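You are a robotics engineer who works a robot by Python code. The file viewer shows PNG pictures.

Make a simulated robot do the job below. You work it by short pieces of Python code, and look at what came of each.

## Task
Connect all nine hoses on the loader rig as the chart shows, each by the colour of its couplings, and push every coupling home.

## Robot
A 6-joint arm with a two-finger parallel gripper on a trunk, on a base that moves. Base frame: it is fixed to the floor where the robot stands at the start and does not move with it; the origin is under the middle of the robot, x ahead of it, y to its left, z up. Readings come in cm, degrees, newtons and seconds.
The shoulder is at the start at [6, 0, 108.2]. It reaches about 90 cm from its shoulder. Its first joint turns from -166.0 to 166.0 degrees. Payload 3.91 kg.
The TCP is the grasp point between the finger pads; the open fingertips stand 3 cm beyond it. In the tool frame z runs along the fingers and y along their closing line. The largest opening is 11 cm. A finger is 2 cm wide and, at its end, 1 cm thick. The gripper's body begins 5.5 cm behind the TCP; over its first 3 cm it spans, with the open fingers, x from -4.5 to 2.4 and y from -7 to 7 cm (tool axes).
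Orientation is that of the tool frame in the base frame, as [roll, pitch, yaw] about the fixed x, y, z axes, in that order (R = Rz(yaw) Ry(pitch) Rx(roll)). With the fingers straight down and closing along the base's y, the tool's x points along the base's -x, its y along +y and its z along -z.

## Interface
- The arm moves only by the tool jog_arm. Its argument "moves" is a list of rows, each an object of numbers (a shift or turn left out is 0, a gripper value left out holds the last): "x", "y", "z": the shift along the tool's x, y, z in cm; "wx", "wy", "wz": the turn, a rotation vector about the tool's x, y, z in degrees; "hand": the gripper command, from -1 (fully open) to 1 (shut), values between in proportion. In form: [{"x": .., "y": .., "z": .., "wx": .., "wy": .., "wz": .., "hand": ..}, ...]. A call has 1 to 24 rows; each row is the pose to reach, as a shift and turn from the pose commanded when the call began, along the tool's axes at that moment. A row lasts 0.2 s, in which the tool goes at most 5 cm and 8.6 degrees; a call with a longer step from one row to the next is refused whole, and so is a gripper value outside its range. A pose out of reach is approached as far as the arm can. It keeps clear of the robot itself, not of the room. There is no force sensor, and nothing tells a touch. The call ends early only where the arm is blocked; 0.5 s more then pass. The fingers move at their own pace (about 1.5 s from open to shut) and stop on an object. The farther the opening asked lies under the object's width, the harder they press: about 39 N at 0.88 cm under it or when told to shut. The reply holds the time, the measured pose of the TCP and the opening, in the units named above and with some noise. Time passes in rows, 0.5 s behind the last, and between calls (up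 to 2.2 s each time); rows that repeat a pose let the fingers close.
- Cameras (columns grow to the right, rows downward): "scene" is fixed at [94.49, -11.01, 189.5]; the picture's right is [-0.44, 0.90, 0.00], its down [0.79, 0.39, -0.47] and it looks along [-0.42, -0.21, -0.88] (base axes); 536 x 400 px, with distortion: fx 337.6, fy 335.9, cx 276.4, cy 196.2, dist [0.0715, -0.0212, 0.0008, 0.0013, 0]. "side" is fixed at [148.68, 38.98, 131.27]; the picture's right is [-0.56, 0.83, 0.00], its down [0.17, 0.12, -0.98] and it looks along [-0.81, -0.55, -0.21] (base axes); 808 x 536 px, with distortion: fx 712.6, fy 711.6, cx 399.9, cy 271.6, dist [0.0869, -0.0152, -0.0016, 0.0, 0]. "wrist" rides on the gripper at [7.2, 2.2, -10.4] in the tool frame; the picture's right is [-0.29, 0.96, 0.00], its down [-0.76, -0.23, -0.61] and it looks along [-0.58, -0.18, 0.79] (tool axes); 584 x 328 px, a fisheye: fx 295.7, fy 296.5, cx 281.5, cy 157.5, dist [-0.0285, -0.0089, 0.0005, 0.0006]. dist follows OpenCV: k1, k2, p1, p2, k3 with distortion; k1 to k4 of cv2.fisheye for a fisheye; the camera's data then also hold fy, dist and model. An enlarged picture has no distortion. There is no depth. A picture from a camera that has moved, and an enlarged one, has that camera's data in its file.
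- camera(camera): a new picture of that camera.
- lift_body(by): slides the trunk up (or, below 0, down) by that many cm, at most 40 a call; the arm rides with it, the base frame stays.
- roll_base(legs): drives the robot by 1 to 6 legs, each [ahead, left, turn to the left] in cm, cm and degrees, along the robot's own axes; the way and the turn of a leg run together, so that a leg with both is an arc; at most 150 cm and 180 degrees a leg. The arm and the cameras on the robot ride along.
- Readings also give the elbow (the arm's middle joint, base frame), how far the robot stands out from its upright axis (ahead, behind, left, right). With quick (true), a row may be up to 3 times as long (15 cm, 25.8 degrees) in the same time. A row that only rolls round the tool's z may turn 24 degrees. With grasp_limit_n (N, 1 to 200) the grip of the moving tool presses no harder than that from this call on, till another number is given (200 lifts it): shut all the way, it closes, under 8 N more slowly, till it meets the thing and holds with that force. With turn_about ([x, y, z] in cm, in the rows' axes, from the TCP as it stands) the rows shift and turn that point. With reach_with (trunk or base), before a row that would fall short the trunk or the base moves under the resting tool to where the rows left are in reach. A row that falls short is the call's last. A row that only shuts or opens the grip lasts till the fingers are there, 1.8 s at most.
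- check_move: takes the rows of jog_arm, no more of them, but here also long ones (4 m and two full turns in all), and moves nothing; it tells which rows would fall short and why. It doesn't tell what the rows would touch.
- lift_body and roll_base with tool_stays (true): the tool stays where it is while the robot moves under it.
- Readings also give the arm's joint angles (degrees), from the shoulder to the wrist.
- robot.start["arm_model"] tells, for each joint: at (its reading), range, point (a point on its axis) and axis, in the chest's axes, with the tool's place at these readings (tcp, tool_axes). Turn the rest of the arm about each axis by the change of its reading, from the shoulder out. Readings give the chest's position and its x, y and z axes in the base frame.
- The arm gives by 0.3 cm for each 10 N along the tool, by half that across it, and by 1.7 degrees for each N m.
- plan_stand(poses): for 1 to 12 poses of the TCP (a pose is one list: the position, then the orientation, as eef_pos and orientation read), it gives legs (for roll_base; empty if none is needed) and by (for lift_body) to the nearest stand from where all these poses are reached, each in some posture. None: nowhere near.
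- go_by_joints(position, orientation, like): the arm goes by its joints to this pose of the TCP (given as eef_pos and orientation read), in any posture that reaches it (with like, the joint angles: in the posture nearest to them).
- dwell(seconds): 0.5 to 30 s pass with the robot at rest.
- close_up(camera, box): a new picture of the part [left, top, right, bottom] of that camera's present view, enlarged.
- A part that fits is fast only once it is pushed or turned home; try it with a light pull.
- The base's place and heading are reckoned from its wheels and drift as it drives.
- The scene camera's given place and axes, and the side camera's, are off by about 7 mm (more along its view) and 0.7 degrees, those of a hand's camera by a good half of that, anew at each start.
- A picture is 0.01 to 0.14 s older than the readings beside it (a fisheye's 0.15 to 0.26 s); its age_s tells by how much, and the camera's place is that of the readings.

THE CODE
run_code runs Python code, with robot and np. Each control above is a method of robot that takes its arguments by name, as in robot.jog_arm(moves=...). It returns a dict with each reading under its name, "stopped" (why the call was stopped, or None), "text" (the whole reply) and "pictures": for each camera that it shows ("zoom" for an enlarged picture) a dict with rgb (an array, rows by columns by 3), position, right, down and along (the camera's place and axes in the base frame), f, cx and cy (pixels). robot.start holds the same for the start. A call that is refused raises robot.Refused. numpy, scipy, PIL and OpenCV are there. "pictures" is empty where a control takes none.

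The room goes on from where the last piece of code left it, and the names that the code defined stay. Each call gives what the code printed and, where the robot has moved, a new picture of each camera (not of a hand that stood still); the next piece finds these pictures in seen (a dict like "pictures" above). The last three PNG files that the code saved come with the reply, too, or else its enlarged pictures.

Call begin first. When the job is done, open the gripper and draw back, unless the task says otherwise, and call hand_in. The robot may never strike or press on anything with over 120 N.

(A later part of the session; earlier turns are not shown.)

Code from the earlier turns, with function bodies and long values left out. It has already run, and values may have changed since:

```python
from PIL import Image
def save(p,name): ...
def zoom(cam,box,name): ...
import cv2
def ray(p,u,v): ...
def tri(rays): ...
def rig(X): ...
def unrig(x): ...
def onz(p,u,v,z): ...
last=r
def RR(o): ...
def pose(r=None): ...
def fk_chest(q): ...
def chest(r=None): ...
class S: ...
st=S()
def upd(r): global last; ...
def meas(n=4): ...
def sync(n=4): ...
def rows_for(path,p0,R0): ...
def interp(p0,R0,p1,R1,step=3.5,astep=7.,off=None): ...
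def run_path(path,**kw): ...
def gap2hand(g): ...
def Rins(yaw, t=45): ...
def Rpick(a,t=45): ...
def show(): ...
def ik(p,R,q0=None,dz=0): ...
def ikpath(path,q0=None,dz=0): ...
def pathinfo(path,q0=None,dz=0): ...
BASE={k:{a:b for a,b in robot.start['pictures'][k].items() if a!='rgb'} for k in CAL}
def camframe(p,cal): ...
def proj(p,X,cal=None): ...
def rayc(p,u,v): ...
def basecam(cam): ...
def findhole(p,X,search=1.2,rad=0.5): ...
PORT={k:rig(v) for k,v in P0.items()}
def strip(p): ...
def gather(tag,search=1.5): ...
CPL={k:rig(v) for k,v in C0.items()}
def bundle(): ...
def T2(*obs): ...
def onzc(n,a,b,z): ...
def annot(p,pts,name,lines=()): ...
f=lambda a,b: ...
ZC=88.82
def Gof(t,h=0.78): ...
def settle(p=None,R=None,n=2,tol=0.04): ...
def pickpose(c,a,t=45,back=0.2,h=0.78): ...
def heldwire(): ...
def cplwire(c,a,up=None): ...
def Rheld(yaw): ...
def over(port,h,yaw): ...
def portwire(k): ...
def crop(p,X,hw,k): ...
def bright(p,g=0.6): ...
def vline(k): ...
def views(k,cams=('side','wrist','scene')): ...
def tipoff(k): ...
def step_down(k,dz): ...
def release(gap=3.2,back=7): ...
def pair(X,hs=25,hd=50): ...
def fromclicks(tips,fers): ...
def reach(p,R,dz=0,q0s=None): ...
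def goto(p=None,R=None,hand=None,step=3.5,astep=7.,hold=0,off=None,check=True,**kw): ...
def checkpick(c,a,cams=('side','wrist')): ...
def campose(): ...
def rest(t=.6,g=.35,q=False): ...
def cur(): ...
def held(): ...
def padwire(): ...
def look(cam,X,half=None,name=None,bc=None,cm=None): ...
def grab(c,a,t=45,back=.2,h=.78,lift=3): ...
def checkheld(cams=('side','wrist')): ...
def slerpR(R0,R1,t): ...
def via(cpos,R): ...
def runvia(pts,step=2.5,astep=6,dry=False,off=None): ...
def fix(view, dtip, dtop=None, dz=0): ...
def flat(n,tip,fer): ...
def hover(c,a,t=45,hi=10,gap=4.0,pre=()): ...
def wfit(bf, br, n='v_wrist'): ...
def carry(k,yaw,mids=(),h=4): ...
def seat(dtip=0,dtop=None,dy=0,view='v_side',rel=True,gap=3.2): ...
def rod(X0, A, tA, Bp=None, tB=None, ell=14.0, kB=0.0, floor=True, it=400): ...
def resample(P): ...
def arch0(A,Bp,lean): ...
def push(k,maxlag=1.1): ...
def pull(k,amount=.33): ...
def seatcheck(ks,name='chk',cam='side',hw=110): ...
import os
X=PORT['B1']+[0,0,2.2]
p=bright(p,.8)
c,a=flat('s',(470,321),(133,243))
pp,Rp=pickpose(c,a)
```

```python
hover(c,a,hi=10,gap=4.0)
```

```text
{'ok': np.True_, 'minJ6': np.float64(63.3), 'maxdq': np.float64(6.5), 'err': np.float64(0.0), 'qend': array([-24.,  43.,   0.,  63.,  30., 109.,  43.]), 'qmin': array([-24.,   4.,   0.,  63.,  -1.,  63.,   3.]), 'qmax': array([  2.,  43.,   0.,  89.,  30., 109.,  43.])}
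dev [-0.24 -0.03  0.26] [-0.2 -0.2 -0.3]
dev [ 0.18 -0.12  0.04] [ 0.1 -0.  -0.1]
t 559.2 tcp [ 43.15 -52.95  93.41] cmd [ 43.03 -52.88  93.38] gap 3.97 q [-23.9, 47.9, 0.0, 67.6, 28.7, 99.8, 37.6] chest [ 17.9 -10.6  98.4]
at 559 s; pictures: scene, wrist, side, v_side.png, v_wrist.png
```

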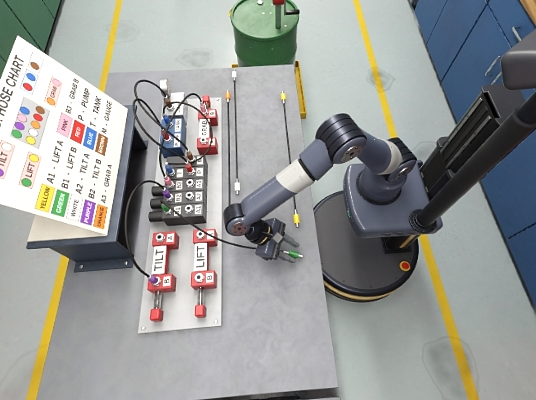

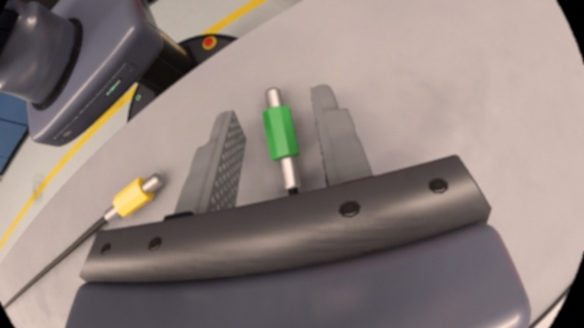

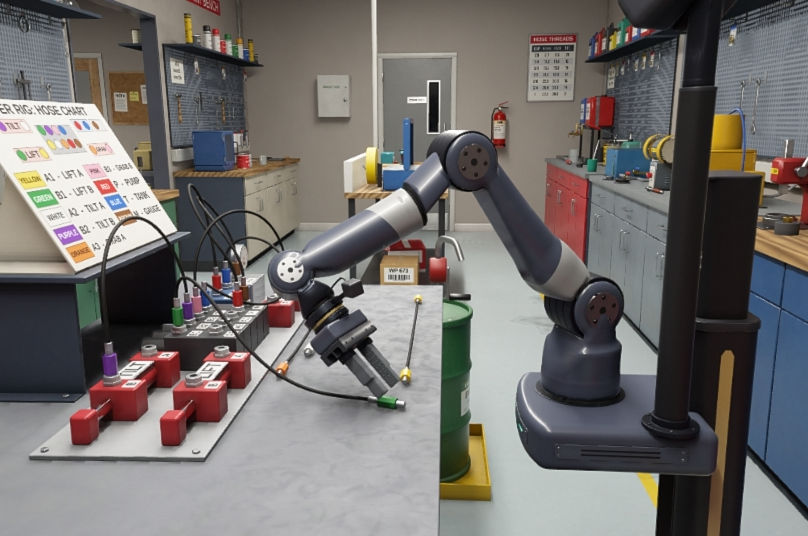

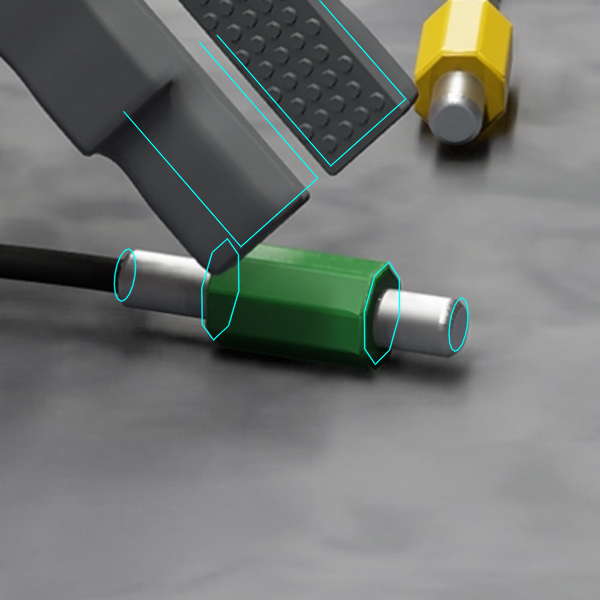

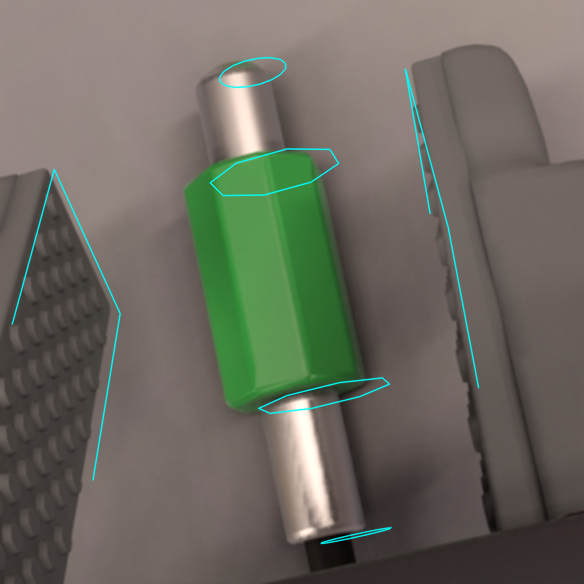

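```python
def pull(k,amount=.33):
    z=tipoff(k)[2]; l=pose()[0][2]-st.p[2]
    goto(st.p+[0,0,l+amount],step=.5); upd(robot.dwell(seconds=.7)); z1=tipoff(k)[2]; lag=pose()[0]-st.p
    goto(st.p+[0,0,-amount-.7],step=.5); upd(robot.dwell(seconds=.5)); z2=tipoff(k)[2]; l2=pose()[0][2]-st.p[2]
    print('pull: tip',round(z,2),'->',round(z1,2),'lag',lag.round(2),'; pressed again',round(z2,2),'lag',round(l2,2))
    goto(st.p+[0,0,.55]); return z1-z<.17 and z1<-1.25
c,a2=wfit((249,175),(295,396))
grab(c,a,back=.4)
carry('LIFTB',10,[([44,-54,96],.3),([47,-62,102],.8),([49,-70,103.5],1)]); views('LIFTB')
```

```text
c [ 43.2  -51.12  88.82] a [0.34 0.94 0.  ] L 2.98
dev [-0.02 -0.02 -0.12] [-0.   0.  -0.2]
dev [ 0.    0.02 -0.07] [0.1 0.  0.5]
dev [-0.08  0.2  -0.04] [0.1 0.  0.5]
t 566.0 tcp [ 42.51 -52.64  93.79] cmd [ 42.56 -52.77  93.81] gap 1.57 q [-23.4, 47.2, 0.0, 68.0, 28.1, 100.6, 37.0] chest [ 17.9 -10.6  98.4]
in hand [-0.13  0.    2.71] [0.707 0.    0.707]
{'ok': np.True_, 'minJ6': np.float64(37.6), 'maxdq': np.float64(5.2), 'err': np.float64(0.0), 'qend': array([-33.,  42.,   0.,  58., -24.,  39.,  35.]), 'qmin': array([-39.,  24.,   0.,  58., -32.,  38.,  35.]), 'qmax': array([-24.,  45.,   0.,  79.,  26.,  98.,  47.])}
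dev [0.12 0.08 0.25] [-0.1  0.1 -0.3]
dev [0.12 0.01 0.19] [-0.   0.2  0.3]
dev [ 0.   -0.12  0.18] [-0.1 -0.2 -0.2]
t 575.2 tcp [ 48.99 -77.41 100.67] cmd [ 48.99 -77.33 100.55] gap 1.57 q [-33.2, 43.7, 0.0, 61.4, -27.1, 34.9, 38.9] chest [ 17.9 -10.6  98.4]
[ 0.01 -0.05  0.67]
at 575 s; pictures: scene, wrist, side, v_side.png, v_wrist.png, v_scene.png
```

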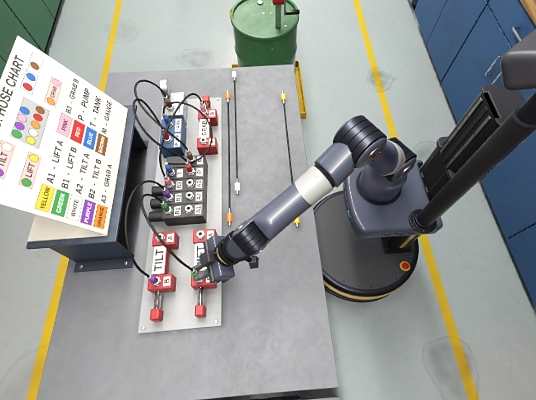

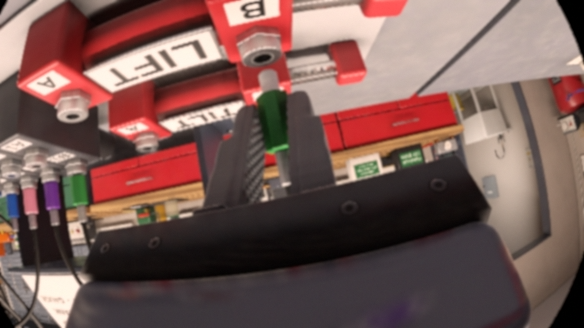

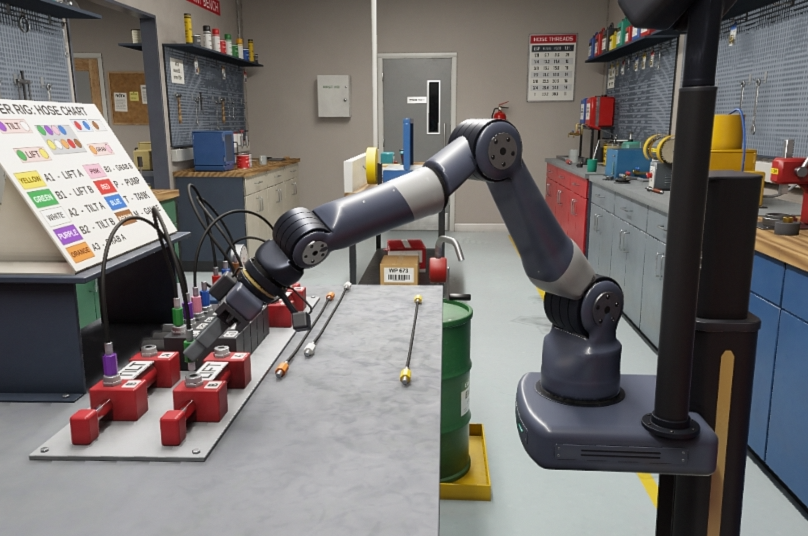

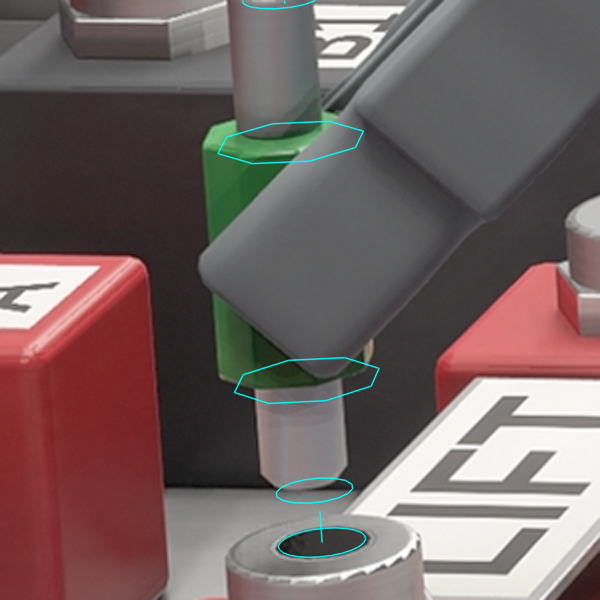

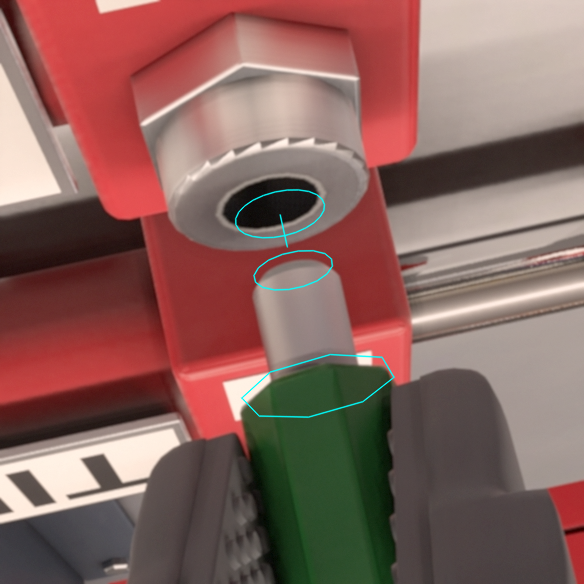

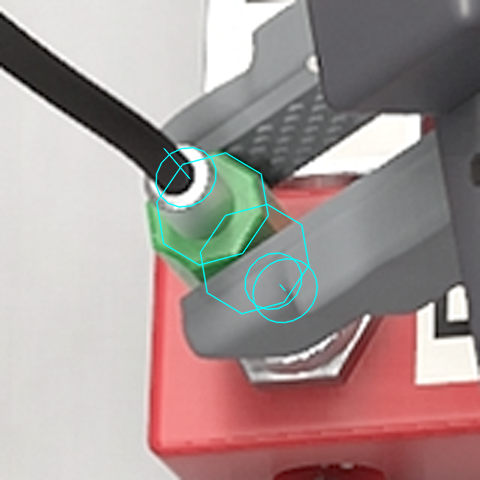

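```python
fix('v_side',-10,-7,dz=-15)
if seat(dy=.08):
    goto(st.p+[-3,6,4]); goto([30,-62,106],Rins(10,40)); rest(); show()
    seatcheck(['LIFTB','B1','TILTB']); os.remove('tmp.png')
    look('scene',[33,-84,102],half=65,name='s')
```

```text
in hand [-0.34 -0.    2.64] [0.703 0.    0.711] px/cm 84.8
dev [ 0.18  0.1  -0.03] [-0.3  0.2  0.1]
  tip [ 0.03  0.05 -0.14] lag [0.02 0.06 0.15] gap 1.57
  tip [ 0.09 -0.06 -0.35] lag [ 0.08 -0.03  0.34] gap 1.57
  tip [-0.    0.06 -0.76] lag [-0.02  0.1   0.32] gap 1.57
  tip [ 0.14 -0.02 -0.92] lag [0.13 0.04 0.55] gap 1.57
  tip [ 0.07 -0.1  -0.95] lag [ 0.04 -0.02  0.75] gap 1.57
  tip [ 0.16 -0.1  -1.24] lag [ 0.13 -0.04  0.73] gap 1.57
  tip [ 0.16 -0.11 -1.23] lag [ 0.14 -0.03  0.98] gap 1.57
  tip [ 0.17 -0.13 -1.22] lag [ 0.13 -0.02  1.22] gap 1.57
lag limit
at 584 s; pictures: scene, wrist, side, v_side.png, v_wrist.png
```

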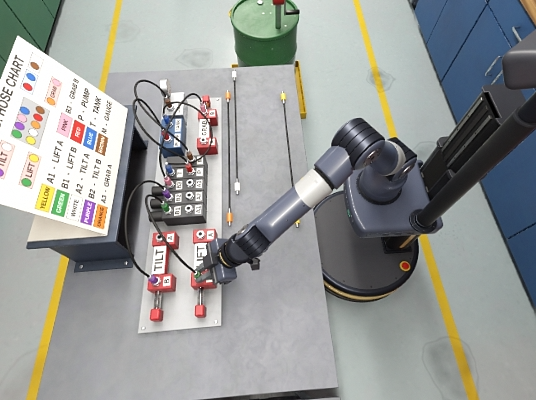

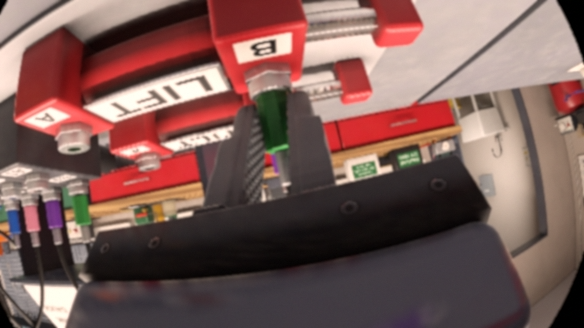

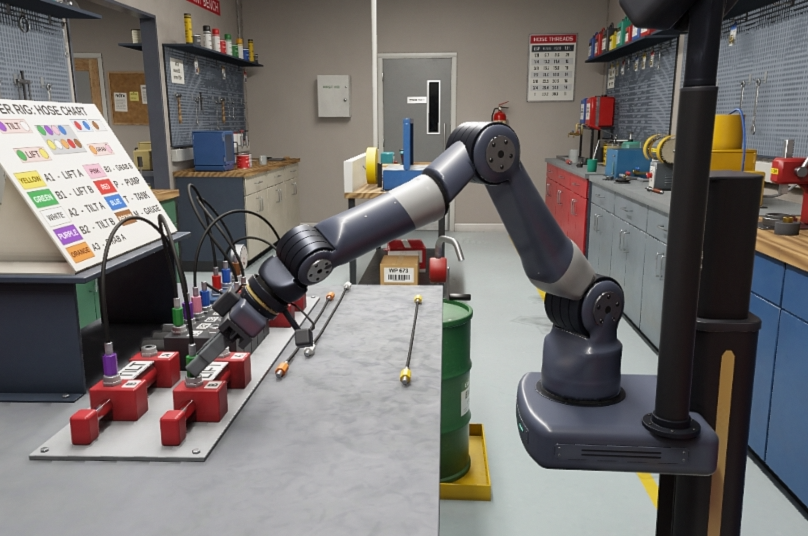

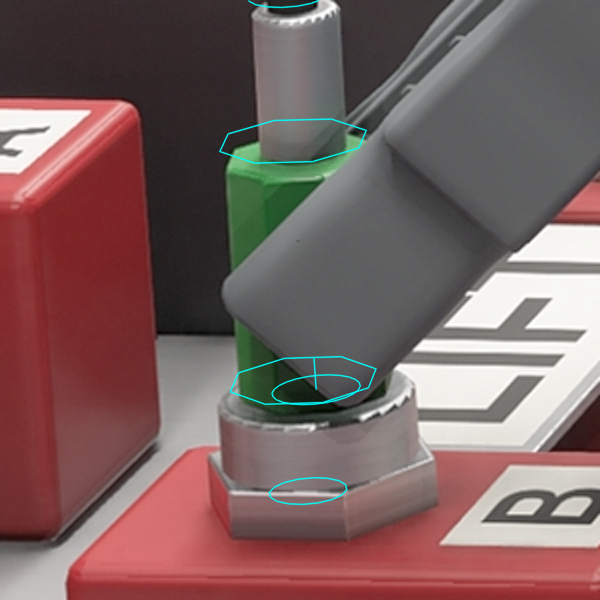

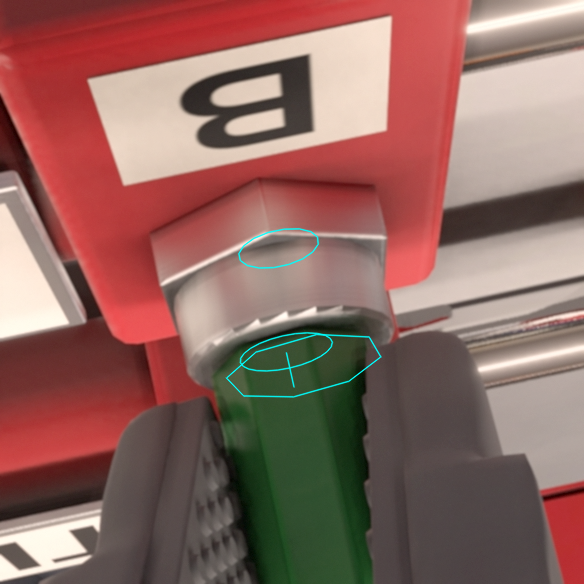

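```python
def push(k,maxlag=1.1):
    z0=tipoff(k)[2]; st.free=False
    def stepd(dz):
        goto(st.p+[0,0,-dz],step=.5); upd(robot.dwell(seconds=.5)); p,R=pose(); t=tipoff(k); lag=p-st.p
        print('  tip',t.round(2),'lag',lag.round(2),'gap',last['finger_gap'])
        return t[2],lag[2]
    z,l=stepd(z0+.3)
    while True:
        if l>maxlag: print('lag limit'); return False
        if z>-.25 and l>.45: print('not entering'); return False
        z1,l=stepd(.4 if z>-.7 else .25)
        if z1>z-.1 and z1<-1.19 and z<-1.19 and l>.4: print('seated'); return True
        z=z1
st.c=st.c+.2*st.a
ok=pull('LIFTB'); print(ok)
if ok:
    st.free=True; release(); rest()
    goto(st.p+[-3,6,4]); goto([30,-62,106],Rins(10,40)); rest(); show()
    seatcheck(['LIFTB','B1','TILTB']); os.remove('tmp.png')
    look('scene',[33,-84,102],half=65,name='s')
```

```text
pull: tip -1.42 -> -1.52 lag [ 0.17  0.02 -0.37] ; pressed again -1.47 lag 0.67
True
dev [ 0.14  0.15 -0.02] [-0.  -0.1  0.2]
dev [-0.21 -0.1  -0.04] [-0.2  0.3 -0.2]
t 595.8 tcp [ 29.79 -62.1  105.96] cmd [ 29.93 -62.03 105.99] gap 3.21 q [-18.6, 9.4, 0.0, 98.6, -9.3, 32.4, 13.4] chest [ 17.8 -10.5  98.5]
at 596 s; pictures: scene, wrist, side, chk.png, s.png
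```

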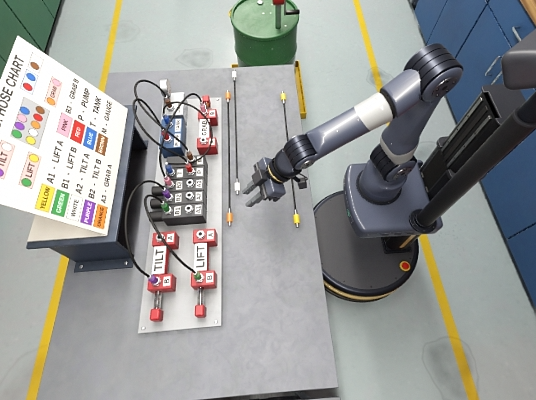

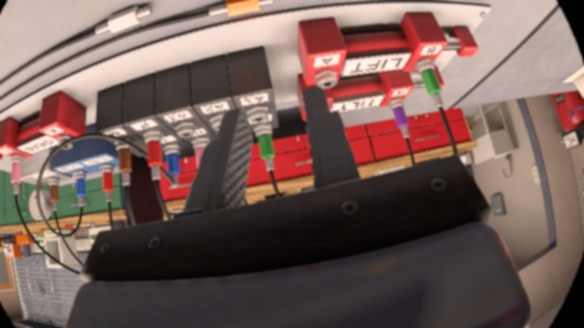

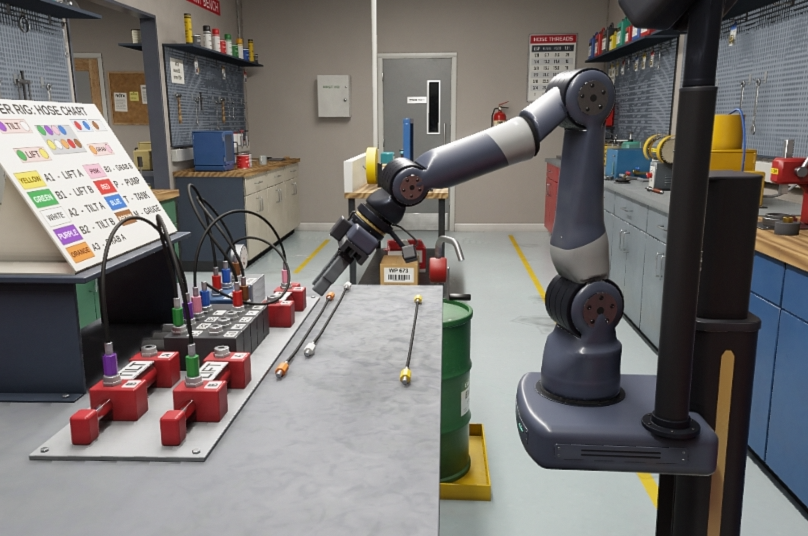

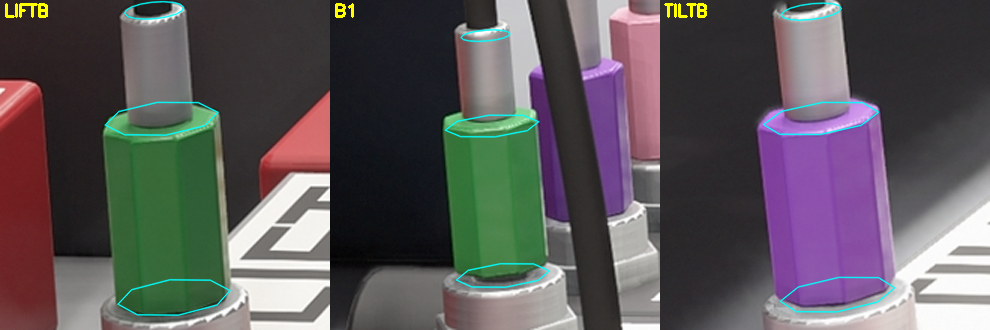

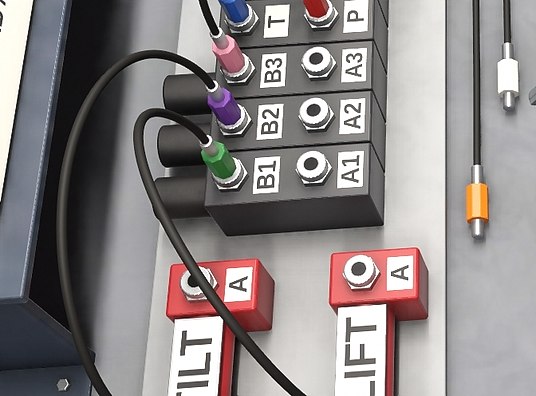

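```python
def regrip(k,yaw,gap=2.8,dz=0,back=.4):
    st.a=np.array([.7071,0,.7071]); st.c=Gof(45)+back*st.a; st.k,st.yaw=k,yaw
    p,R=over(k,-1.4+dz,yaw); st.hand=gap2hand(gap)
    runvia([(p-R[:,2]*7,R)],step=3); rest(g=.5); goto(p-R[:,2]*4.5,R,step=1.5); rest(); goto(p-R[:,2]*3,R,step=1.5); rest()
    return p,R
pB,RB=regrip('B1',10,dz=.17)
p=look('wrist',PORT['B1']+[0,0,1.5],half=60); annot(bright(p,.75),[],'v_wrist',padwire()+cplwire(PORT['B1']+[0,0,1.67],[0,0,-1.],[1.,0,0]))
```

```text
{'ok': np.True_, 'minJ6': np.float64(30.5), 'maxdq': np.float64(5.8), 'err': np.float64(0.0), 'qend': array([-9., 37.,  0., 66.,  4., 33., -5.]), 'qmin': array([-17.,  13.,   0.,  66.,  -7.,  30.,  -5.]), 'qmax': array([-9., 37.,  0., 95.,  4., 33., 10.])}
dev [ 0.07  0.09 -0.1 ] [ 0.1 -0.2 -0.1]
dev [-0.01  0.03 -0.32] [ 0.1 -0.2 -0.1]
dev [ 0.03  0.01 -0.07] [-0.3  0.4  0.3]
at 602 s; pictures: scene, wrist, side, v_wrist.png
```

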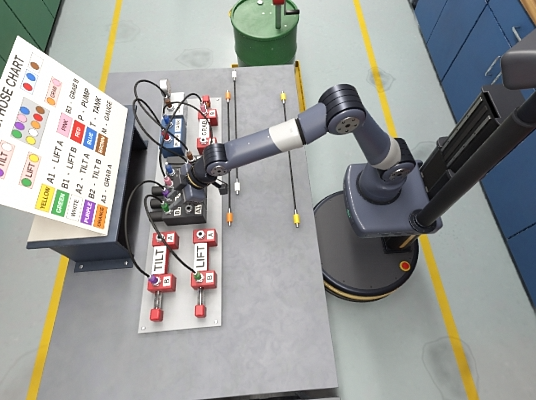

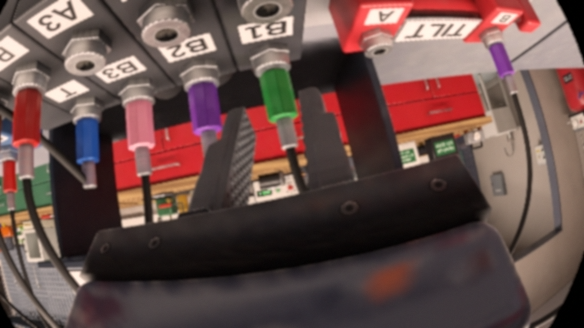

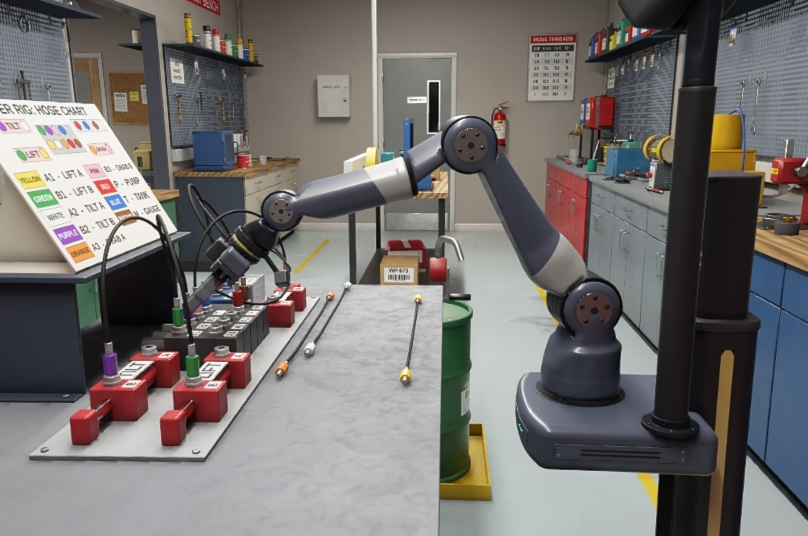

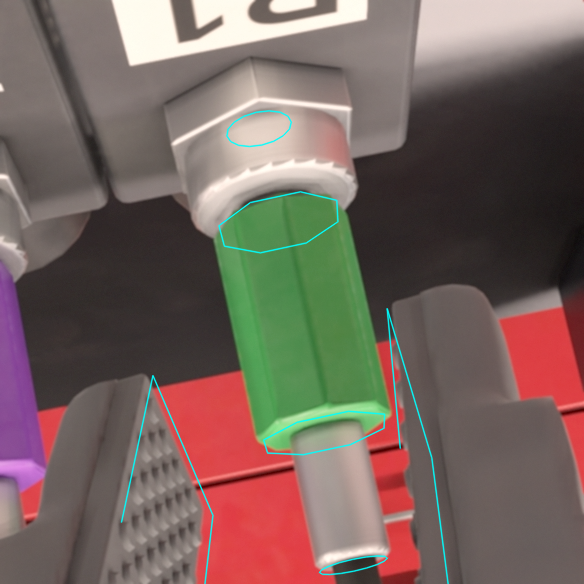

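```python
p,R=over('B1',-1.4+.17,18); goto(p-R[:,2]*3,R,off=st.c); goto(p,R,step=1); rest()
goto(hand=1.0,hold=5); rest(g=0); print('gap',last['finger_gap']); st.free=False
tiles=[]
def snap(k,label):
    X=PORT[k]+[0,0,2.2]; p=bright(crop(look('side',X,half=67),X,110,1.5),.8)
    annot(p,[],'tmp',[w for i,w in enumerate(cplwire(PORT[k]+[0,0,1.5],[0,0,-1.],[1.,0,0])) if i in(1,3)])
    im=np.array(Image.open('tmp.png')); os.remove('tmp.png'); cv2.putText(im,label,(4,320),cv2.FONT_HERSHEY_SIMPLEX,.55,(255,255,0),2); tiles.append(im)
z0=st.p[2]
for lab,dz in (('grip',0),('press .6',-.6),('press 1.1',-1.1),('pull .2',.1),('pull .5',.4),('press .9',-.9)):
    goto([st.p[0],st.p[1],z0+dz],step=.4); upd(robot.dwell(seconds=.7)); print(lab,tipoff('B1').round(2),(pose()[0]-st.p).round(2)); snap('B1',lab)
goto([st.p[0],st.p[1],z0-.3],step=.4)
Image.fromarray(np.vstack([np.hstack(tiles[:3]),np.hstack(tiles[3:])])).save('chk.png')
```

```text
dev [ 0.03 -0.14  0.13] [ 0.1 -0.1 -0.3]
dev [ 0.06 -0.08  0.13] [ 0.2 -0.1  0.5]
gap 1.57
grip [ 0.09 -0.11 -1.06] [ 0.06 -0.08  0.13]
press .6 [ 0.1  -0.12 -1.07] [ 0.04 -0.05  0.7 ]
press 1.1 [ 0.08 -0.08 -1.32] [0.03 0.03 0.94]
pull .2 [ 0.02 -0.02 -1.08] [ 0.   -0.03  0.03]
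pull .5 [ 0.11  0.02 -0.15] [0.08 0.07 0.64]
press .9 [ 0.01 -0.14 -0.86] [-0.03 -0.06  1.21]
at 617 s; pictures: scene, wrist, side, chk.png
```

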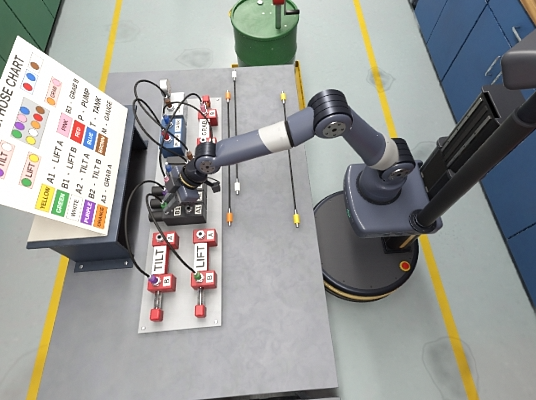

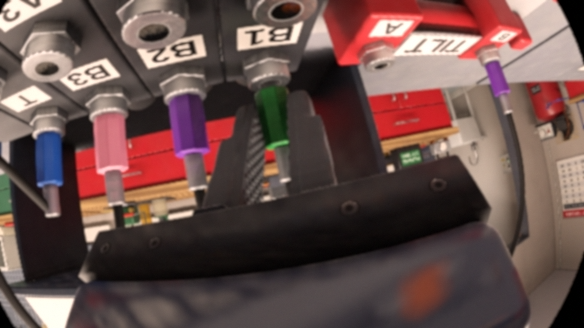

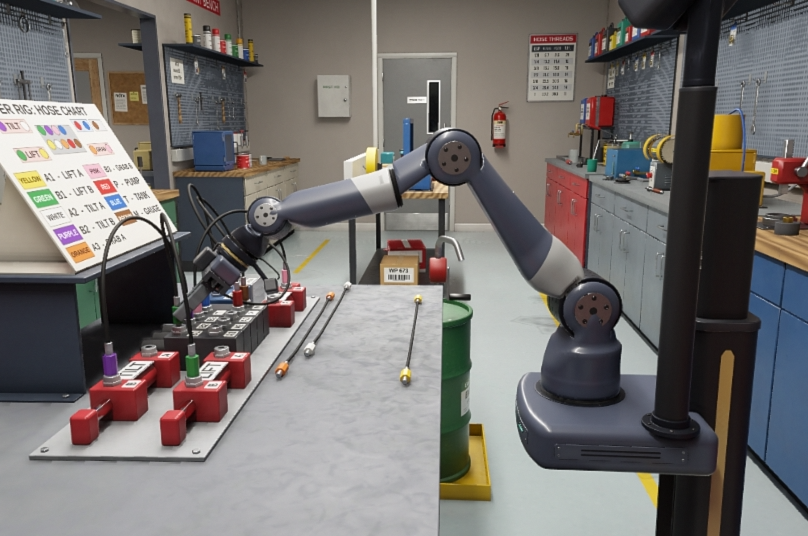

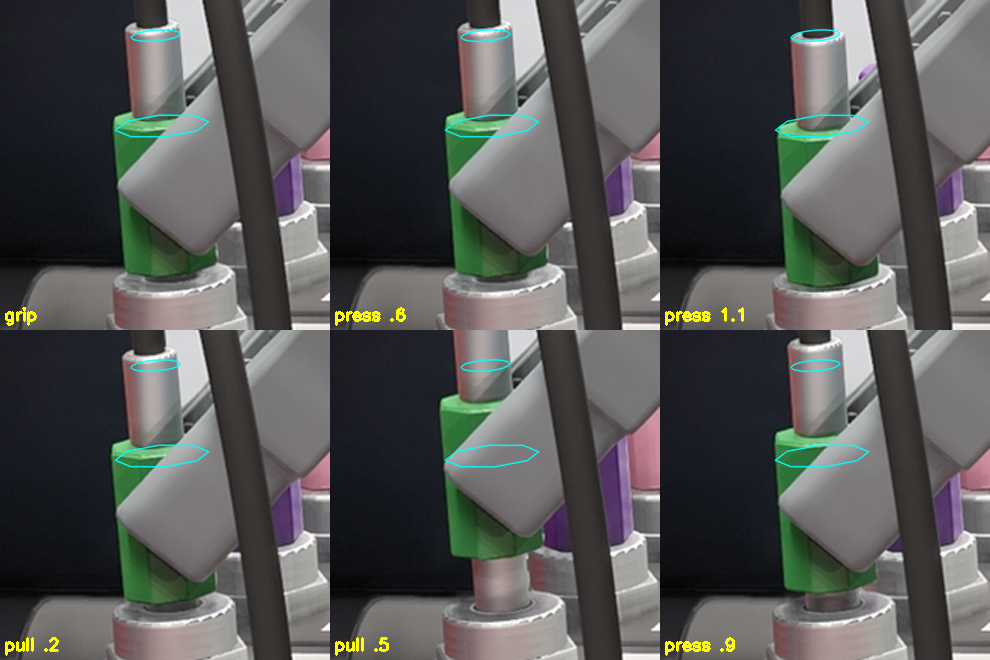

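```python
tiles=[]
for dz in (-.6,-.85,-1.05,-1.25):
    goto([st.p[0],st.p[1],z0+dz],step=.4); upd(robot.dwell(seconds=.6)); t=tipoff('B1'); print(dz,t.round(2),(pose()[0]-st.p).round(2)); snap('B1','press %.2f'%-dz)
    if t[2]<-1.2: break
goto([st.p[0],st.p[1],z0-.35],step=.3); upd(robot.dwell(seconds=.6)); snap('B1','eased'); print(tipoff('B1').round(2))
while len(tiles)<6: tiles.append(np.zeros_like(tiles[0]))
Image.fromarray(np.vstack([np.hstack(tiles[:3]),np.hstack(tiles[3:])])).save('chk.png')
```

```text
-0.6 [ 0.01 -0.14 -0.86] [-0.02 -0.06  0.91]
-0.85 [ 0.03 -0.15 -0.86] [-0.02 -0.05  1.15]
-1.05 [ 0.02 -0.11 -0.89] [-0.03  0.02  1.31]
-1.25 [ 0.12 -0.05 -1.28] [0.06 0.06 1.13]
[ 0.07 -0.14 -1.18]
at 622 s; pictures: scene, wrist, side, chk.png
```

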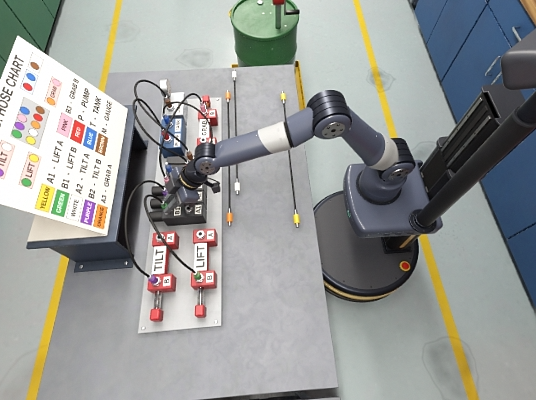

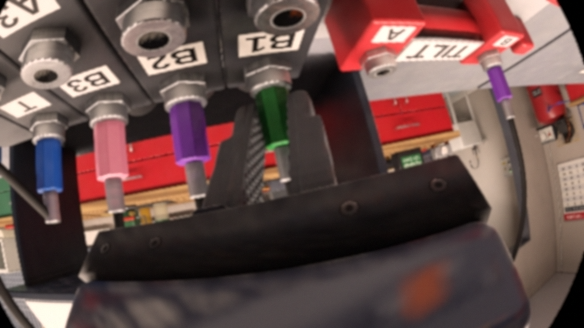

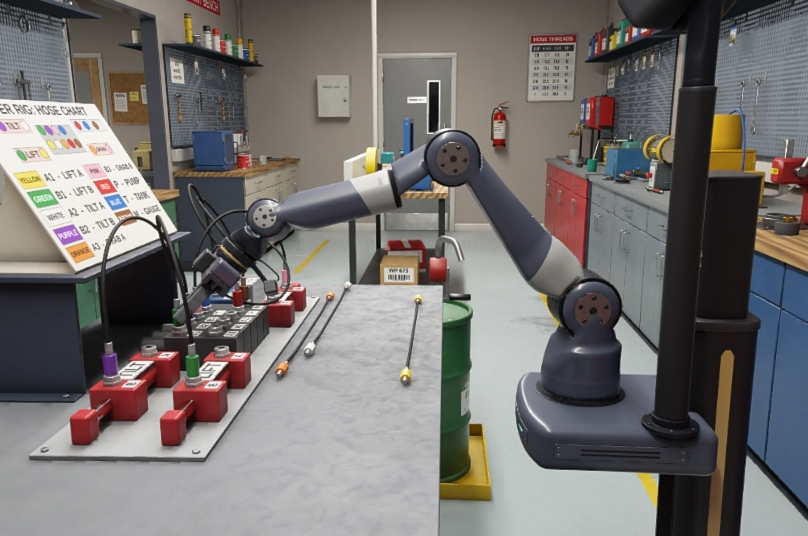

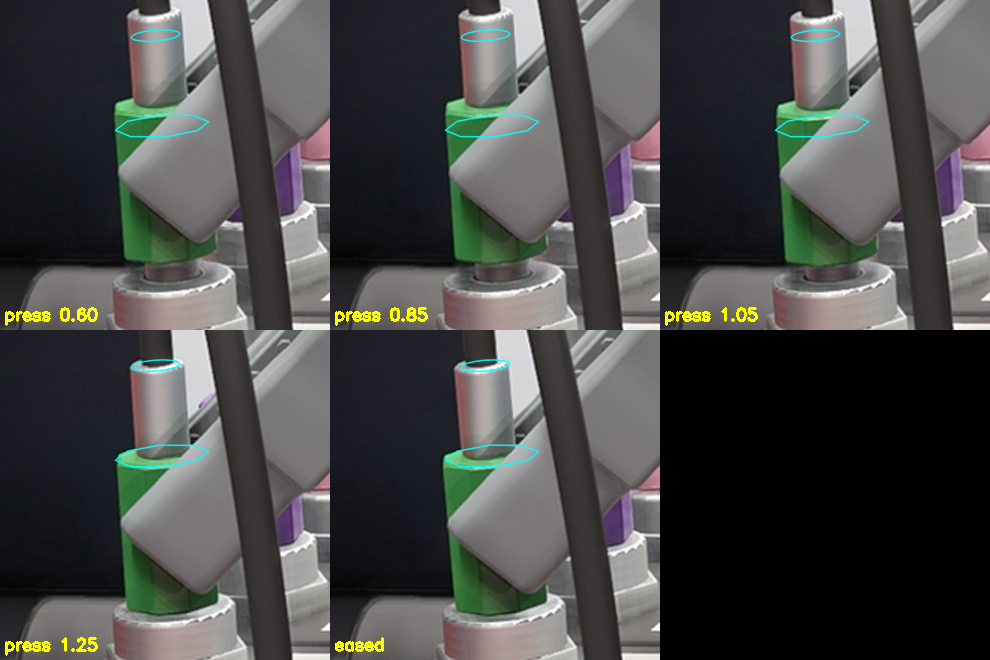

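```python
st.free=True
goto(hand=gap2hand(2.8),hold=4); rest(g=0)
goto(st.p-st.R[:,2]*4,step=1.5); rest(g=0); goto(st.p-st.R[:,2]*3,step=1.5); rest(g=0); show()
seatcheck(['B1','B2','B3','T','P','M']); os.remove('tmp.png')
```

```text
dev [ 0.02 -0.14  0.08] [-0.1  0.1 -0. ]
dev [ 0.02  0.03 -0.08] [-0.1  0.1 -0. ]
dev [0.02 0.   0.04] [-0.1  0.1 -0. ]
t 628.3 tcp [ 25.65 -82.16 104.54] cmd [ 25.63 -82.16 104.5 ] gap 2.74 q [-5.3, 37.3, 0.0, 65.2, 17.5, 34.6, -24.4] chest [ 17.8 -10.6  98.4]
at 628 s; pictures: scene, wrist, side, chk.png
```

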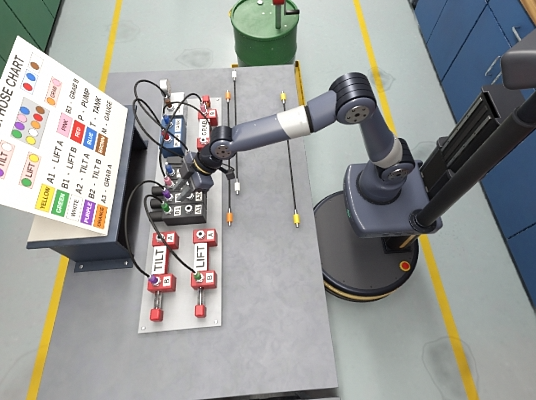

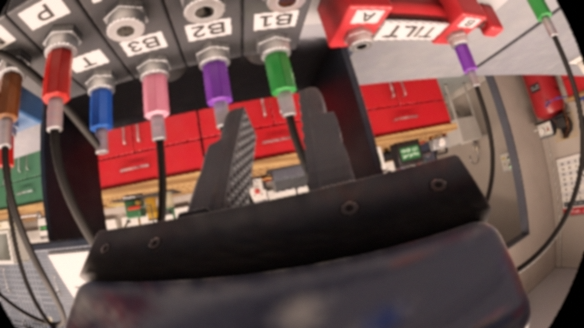

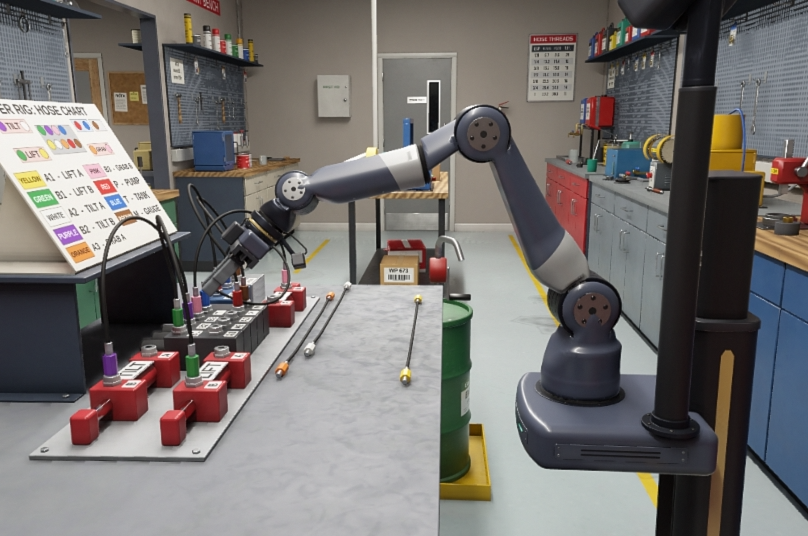

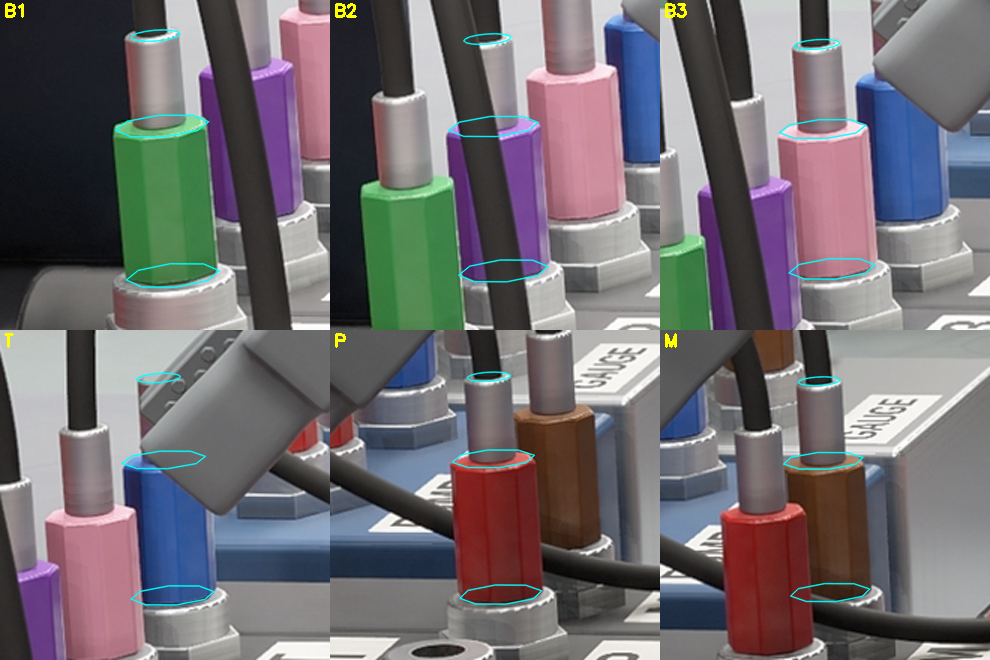

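```python
def pull(k,amount=.12):
    z=tipoff(k)[2]; l=pose()[0][2]-st.p[2]
    goto(st.p+[0,0,l+amount],step=.25); upd(robot.dwell(seconds=.7)); z1=tipoff(k)[2]; lag=pose()[0]-st.p
    goto(st.p+[0,0,-amount-.9],step=.35); upd(robot.dwell(seconds=.5)); z2=tipoff(k)[2]; l2=pose()[0][2]-st.p[2]
    print('pull: tip',round(z,2),'->',round(z1,2),'lag',lag.round(2),'; pressed again',round(z2,2),'lag',round(l2,2))
    goto(st.p+[0,0,.65],step=.3); return z1-z<.2 and z2<-1.17
goto(st.p+[-2,10,3]); goto([22,-62,107],Rins(15,25)); rest()
c=np.array([17.7,-67.75,ZC]); a=(CPL['white1']-CPL['white2']); a[2]=0; a/=np.linalg.norm(a); print(a)
hover(c,a,gap=2.7)
```

```text
dev [-0.09 -0.09  0.02] [-0.1 -0.3  0.2]
[ 0.99970498 -0.02428884  0.        ]
{'ok': np.True_, 'minJ6': np.float64(58.3), 'maxdq': np.float64(4.6), 'err': np.float64(0.0), 'qend': array([16., 42.,  0., 65., 43., 89., 67.]), 'qmin': array([ -4.,  14.,   0.,  65.,   7.,  58., -10.]), 'qmax': array([16., 42.,  0., 86., 43., 89., 67.])}
dev [-0.07 -0.09 -0.06] [0.3 0.1 0.1]
dev [-0.12  0.25 -0.12] [-0.2  0.   0.1]
t 639.8 tcp [ 15.96 -67.46  93.25] cmd [ 16.04 -67.62  93.33] gap 2.74 q [16.2, 46.4, 0.0, 70.4, 43.3, 81.6, 59.8] chest [ 17.8 -10.6  98.4]
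at 640 s; pictures: scene, wrist, side, v_side.png, v_wrist.png
```

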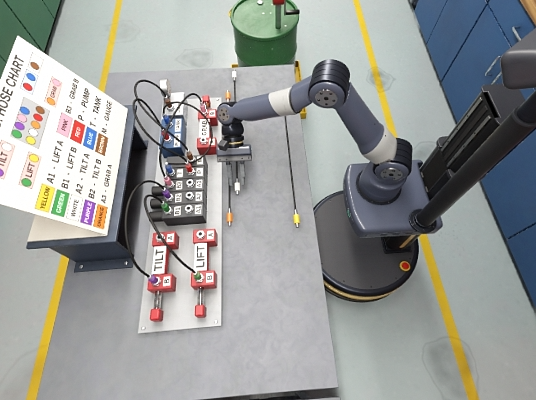

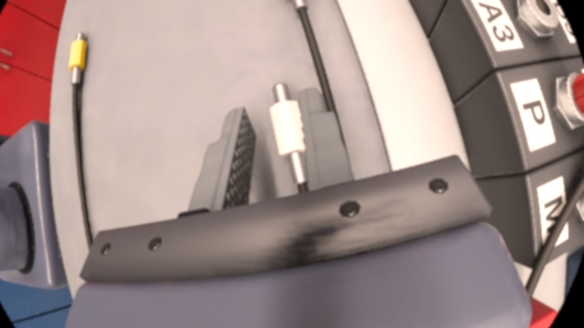

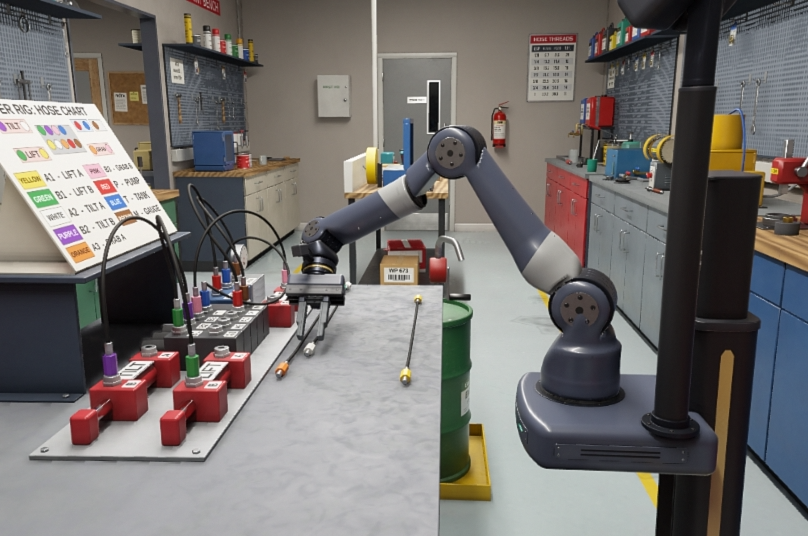

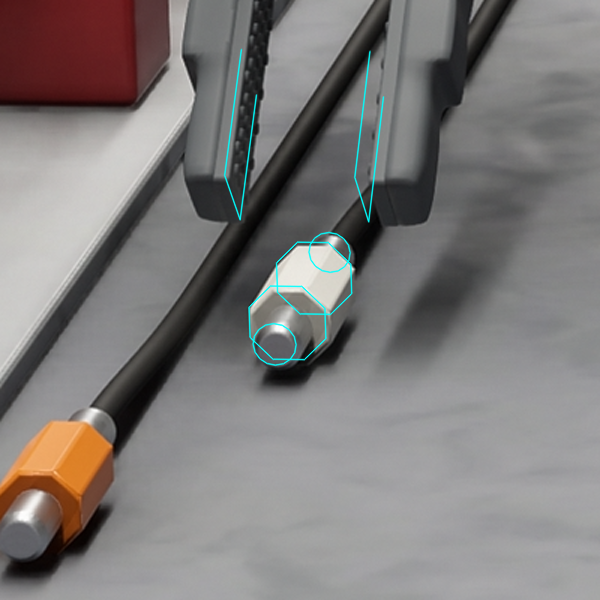

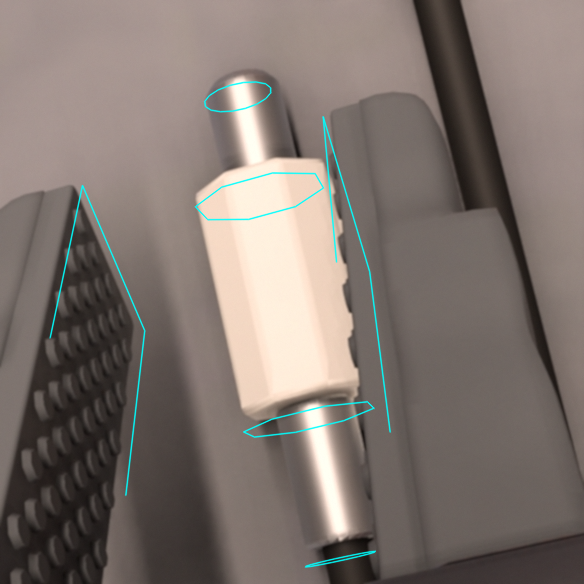

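```python
c,a2=wfit((261,180),(305,401))
grab(c+np.array([0,.2,0]),a,back=.4)
Ri=Rheld(-15); R0=st.R.copy()
runvia([via([24,-64,96],slerpR(R0,Ri,.15)),via([40,-58,100],slerpR(R0,Ri,.55)),via([51,-57,102],slerpR(R0,Ri,.9)),via([49,-61,103],Ri)],off=st.c); rest(1)
look('scene',[30,-66,95],half=80,name='s')
```

```text
c [ 17.93 -67.79  88.82] a [ 0.999 -0.046  0.   ] L 2.97
dev [-0.05 -0.04  0.02] [-0.1  0.2 -0.1]
dev [-0.   -0.01 -0.01] [ 0.  -0.2  0.1]
dev [-0.14 -0.05  0.04] [ 0.  -0.2  0.1]
t 646.1 tcp [ 15.96 -67.61  93.92] cmd [ 16.05 -67.58  93.89] gap 1.59 q [16.3, 46.3, 0.0, 69.5, 43.4, 82.6, 60.5] chest [ 17.8 -10.6  98.4]
in hand [-0.15  0.    2.75] [0.709 0.    0.705]
{'ok': np.True_, 'minJ6': np.float64(58.0), 'maxdq': np.float64(6.1), 'err': np.float64(0.0), 'qend': array([-53.,  28.,   0.,  79., -48.,  62.,  86.]), 'qmin': array([-56.,  19.,   0.,  73., -48.,  58.,  59.]), 'qmax': array([14., 43.,  0., 87., 41., 80., 92.])}
dev [ 0.07 -0.19  0.08] [-0.2  0.1 -0.3]
at 652 s; pictures: scene, wrist, side, s.png
```

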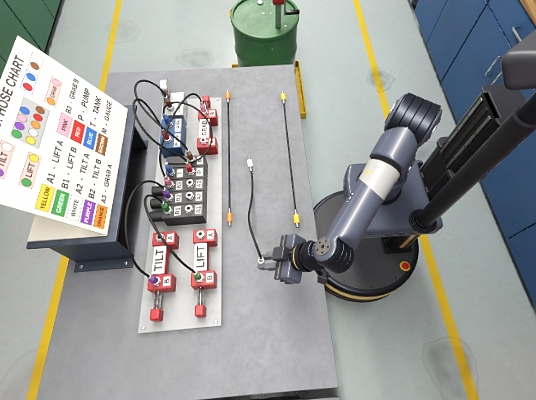

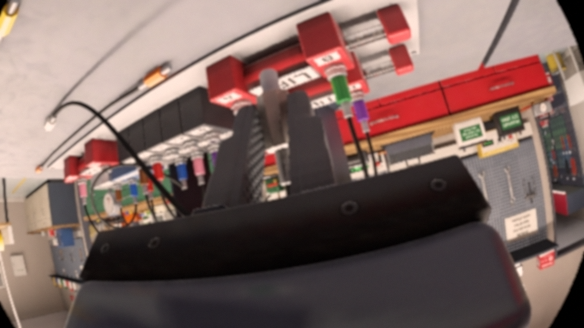

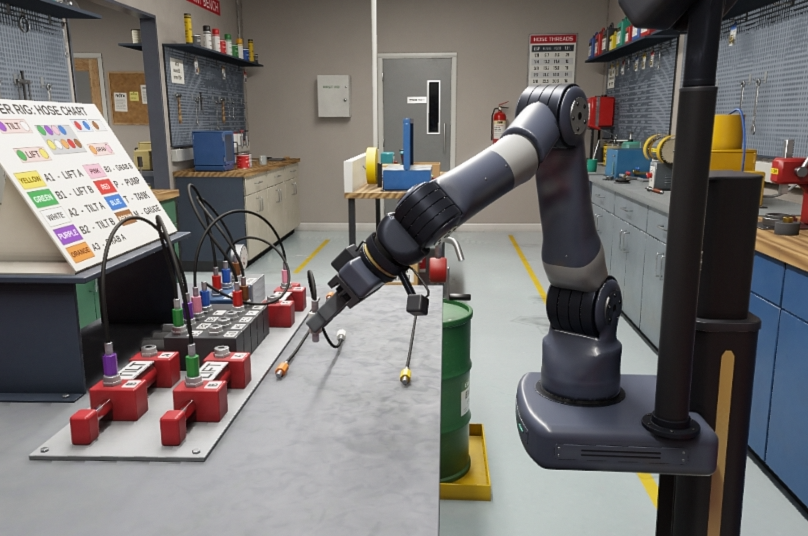

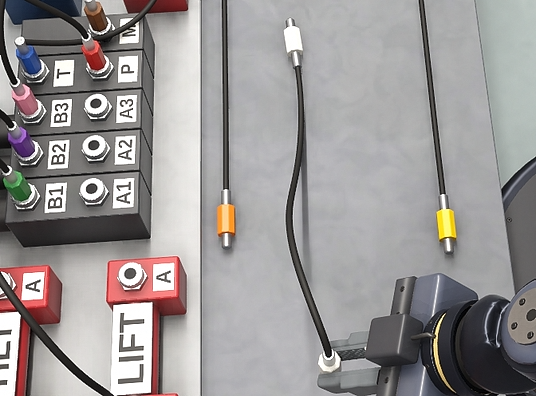

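```python
carry('TILTA',-12,[([39,-67,102.5],1),([36.5,-80,101.5],1)],h=3); views('TILTA')
```

```text
{'ok': np.True_, 'minJ6': np.float64(44.1), 'maxdq': np.float64(7.6), 'err': np.float64(0.0), 'qend': array([-22.,  57.,   0.,  35., -29.,  52.,  43.]), 'qmin': array([-50.,  24.,   0.,  35., -48.,  44.,  43.]), 'qmax': array([-22.,  57.,   0.,  86., -29.,  59.,  84.])}
dev [ 0.06  0.01 -0.2 ] [ 0.1  0.1 -0.3]
dev [ 0.12 -0.18  0.09] [ 0.1 -0.4  0.3]
dev [ 0.06 -0.16  0.16] [ 0.1  0.2 -0.2]
t 660.4 tcp [ 36.54 -89.1  100.66] cmd [ 36.49 -89.   100.56] gap 1.59 q [-22.1, 57.0, 0.0, 37.4, -30.3, 49.8, 45.0] chest [ 17.9 -10.5  98.4]
[ 0.01 -0.05  0.65]
at 660 s; pictures: scene, wrist, side, v_side.png, v_wrist.png, v_scene.png
```

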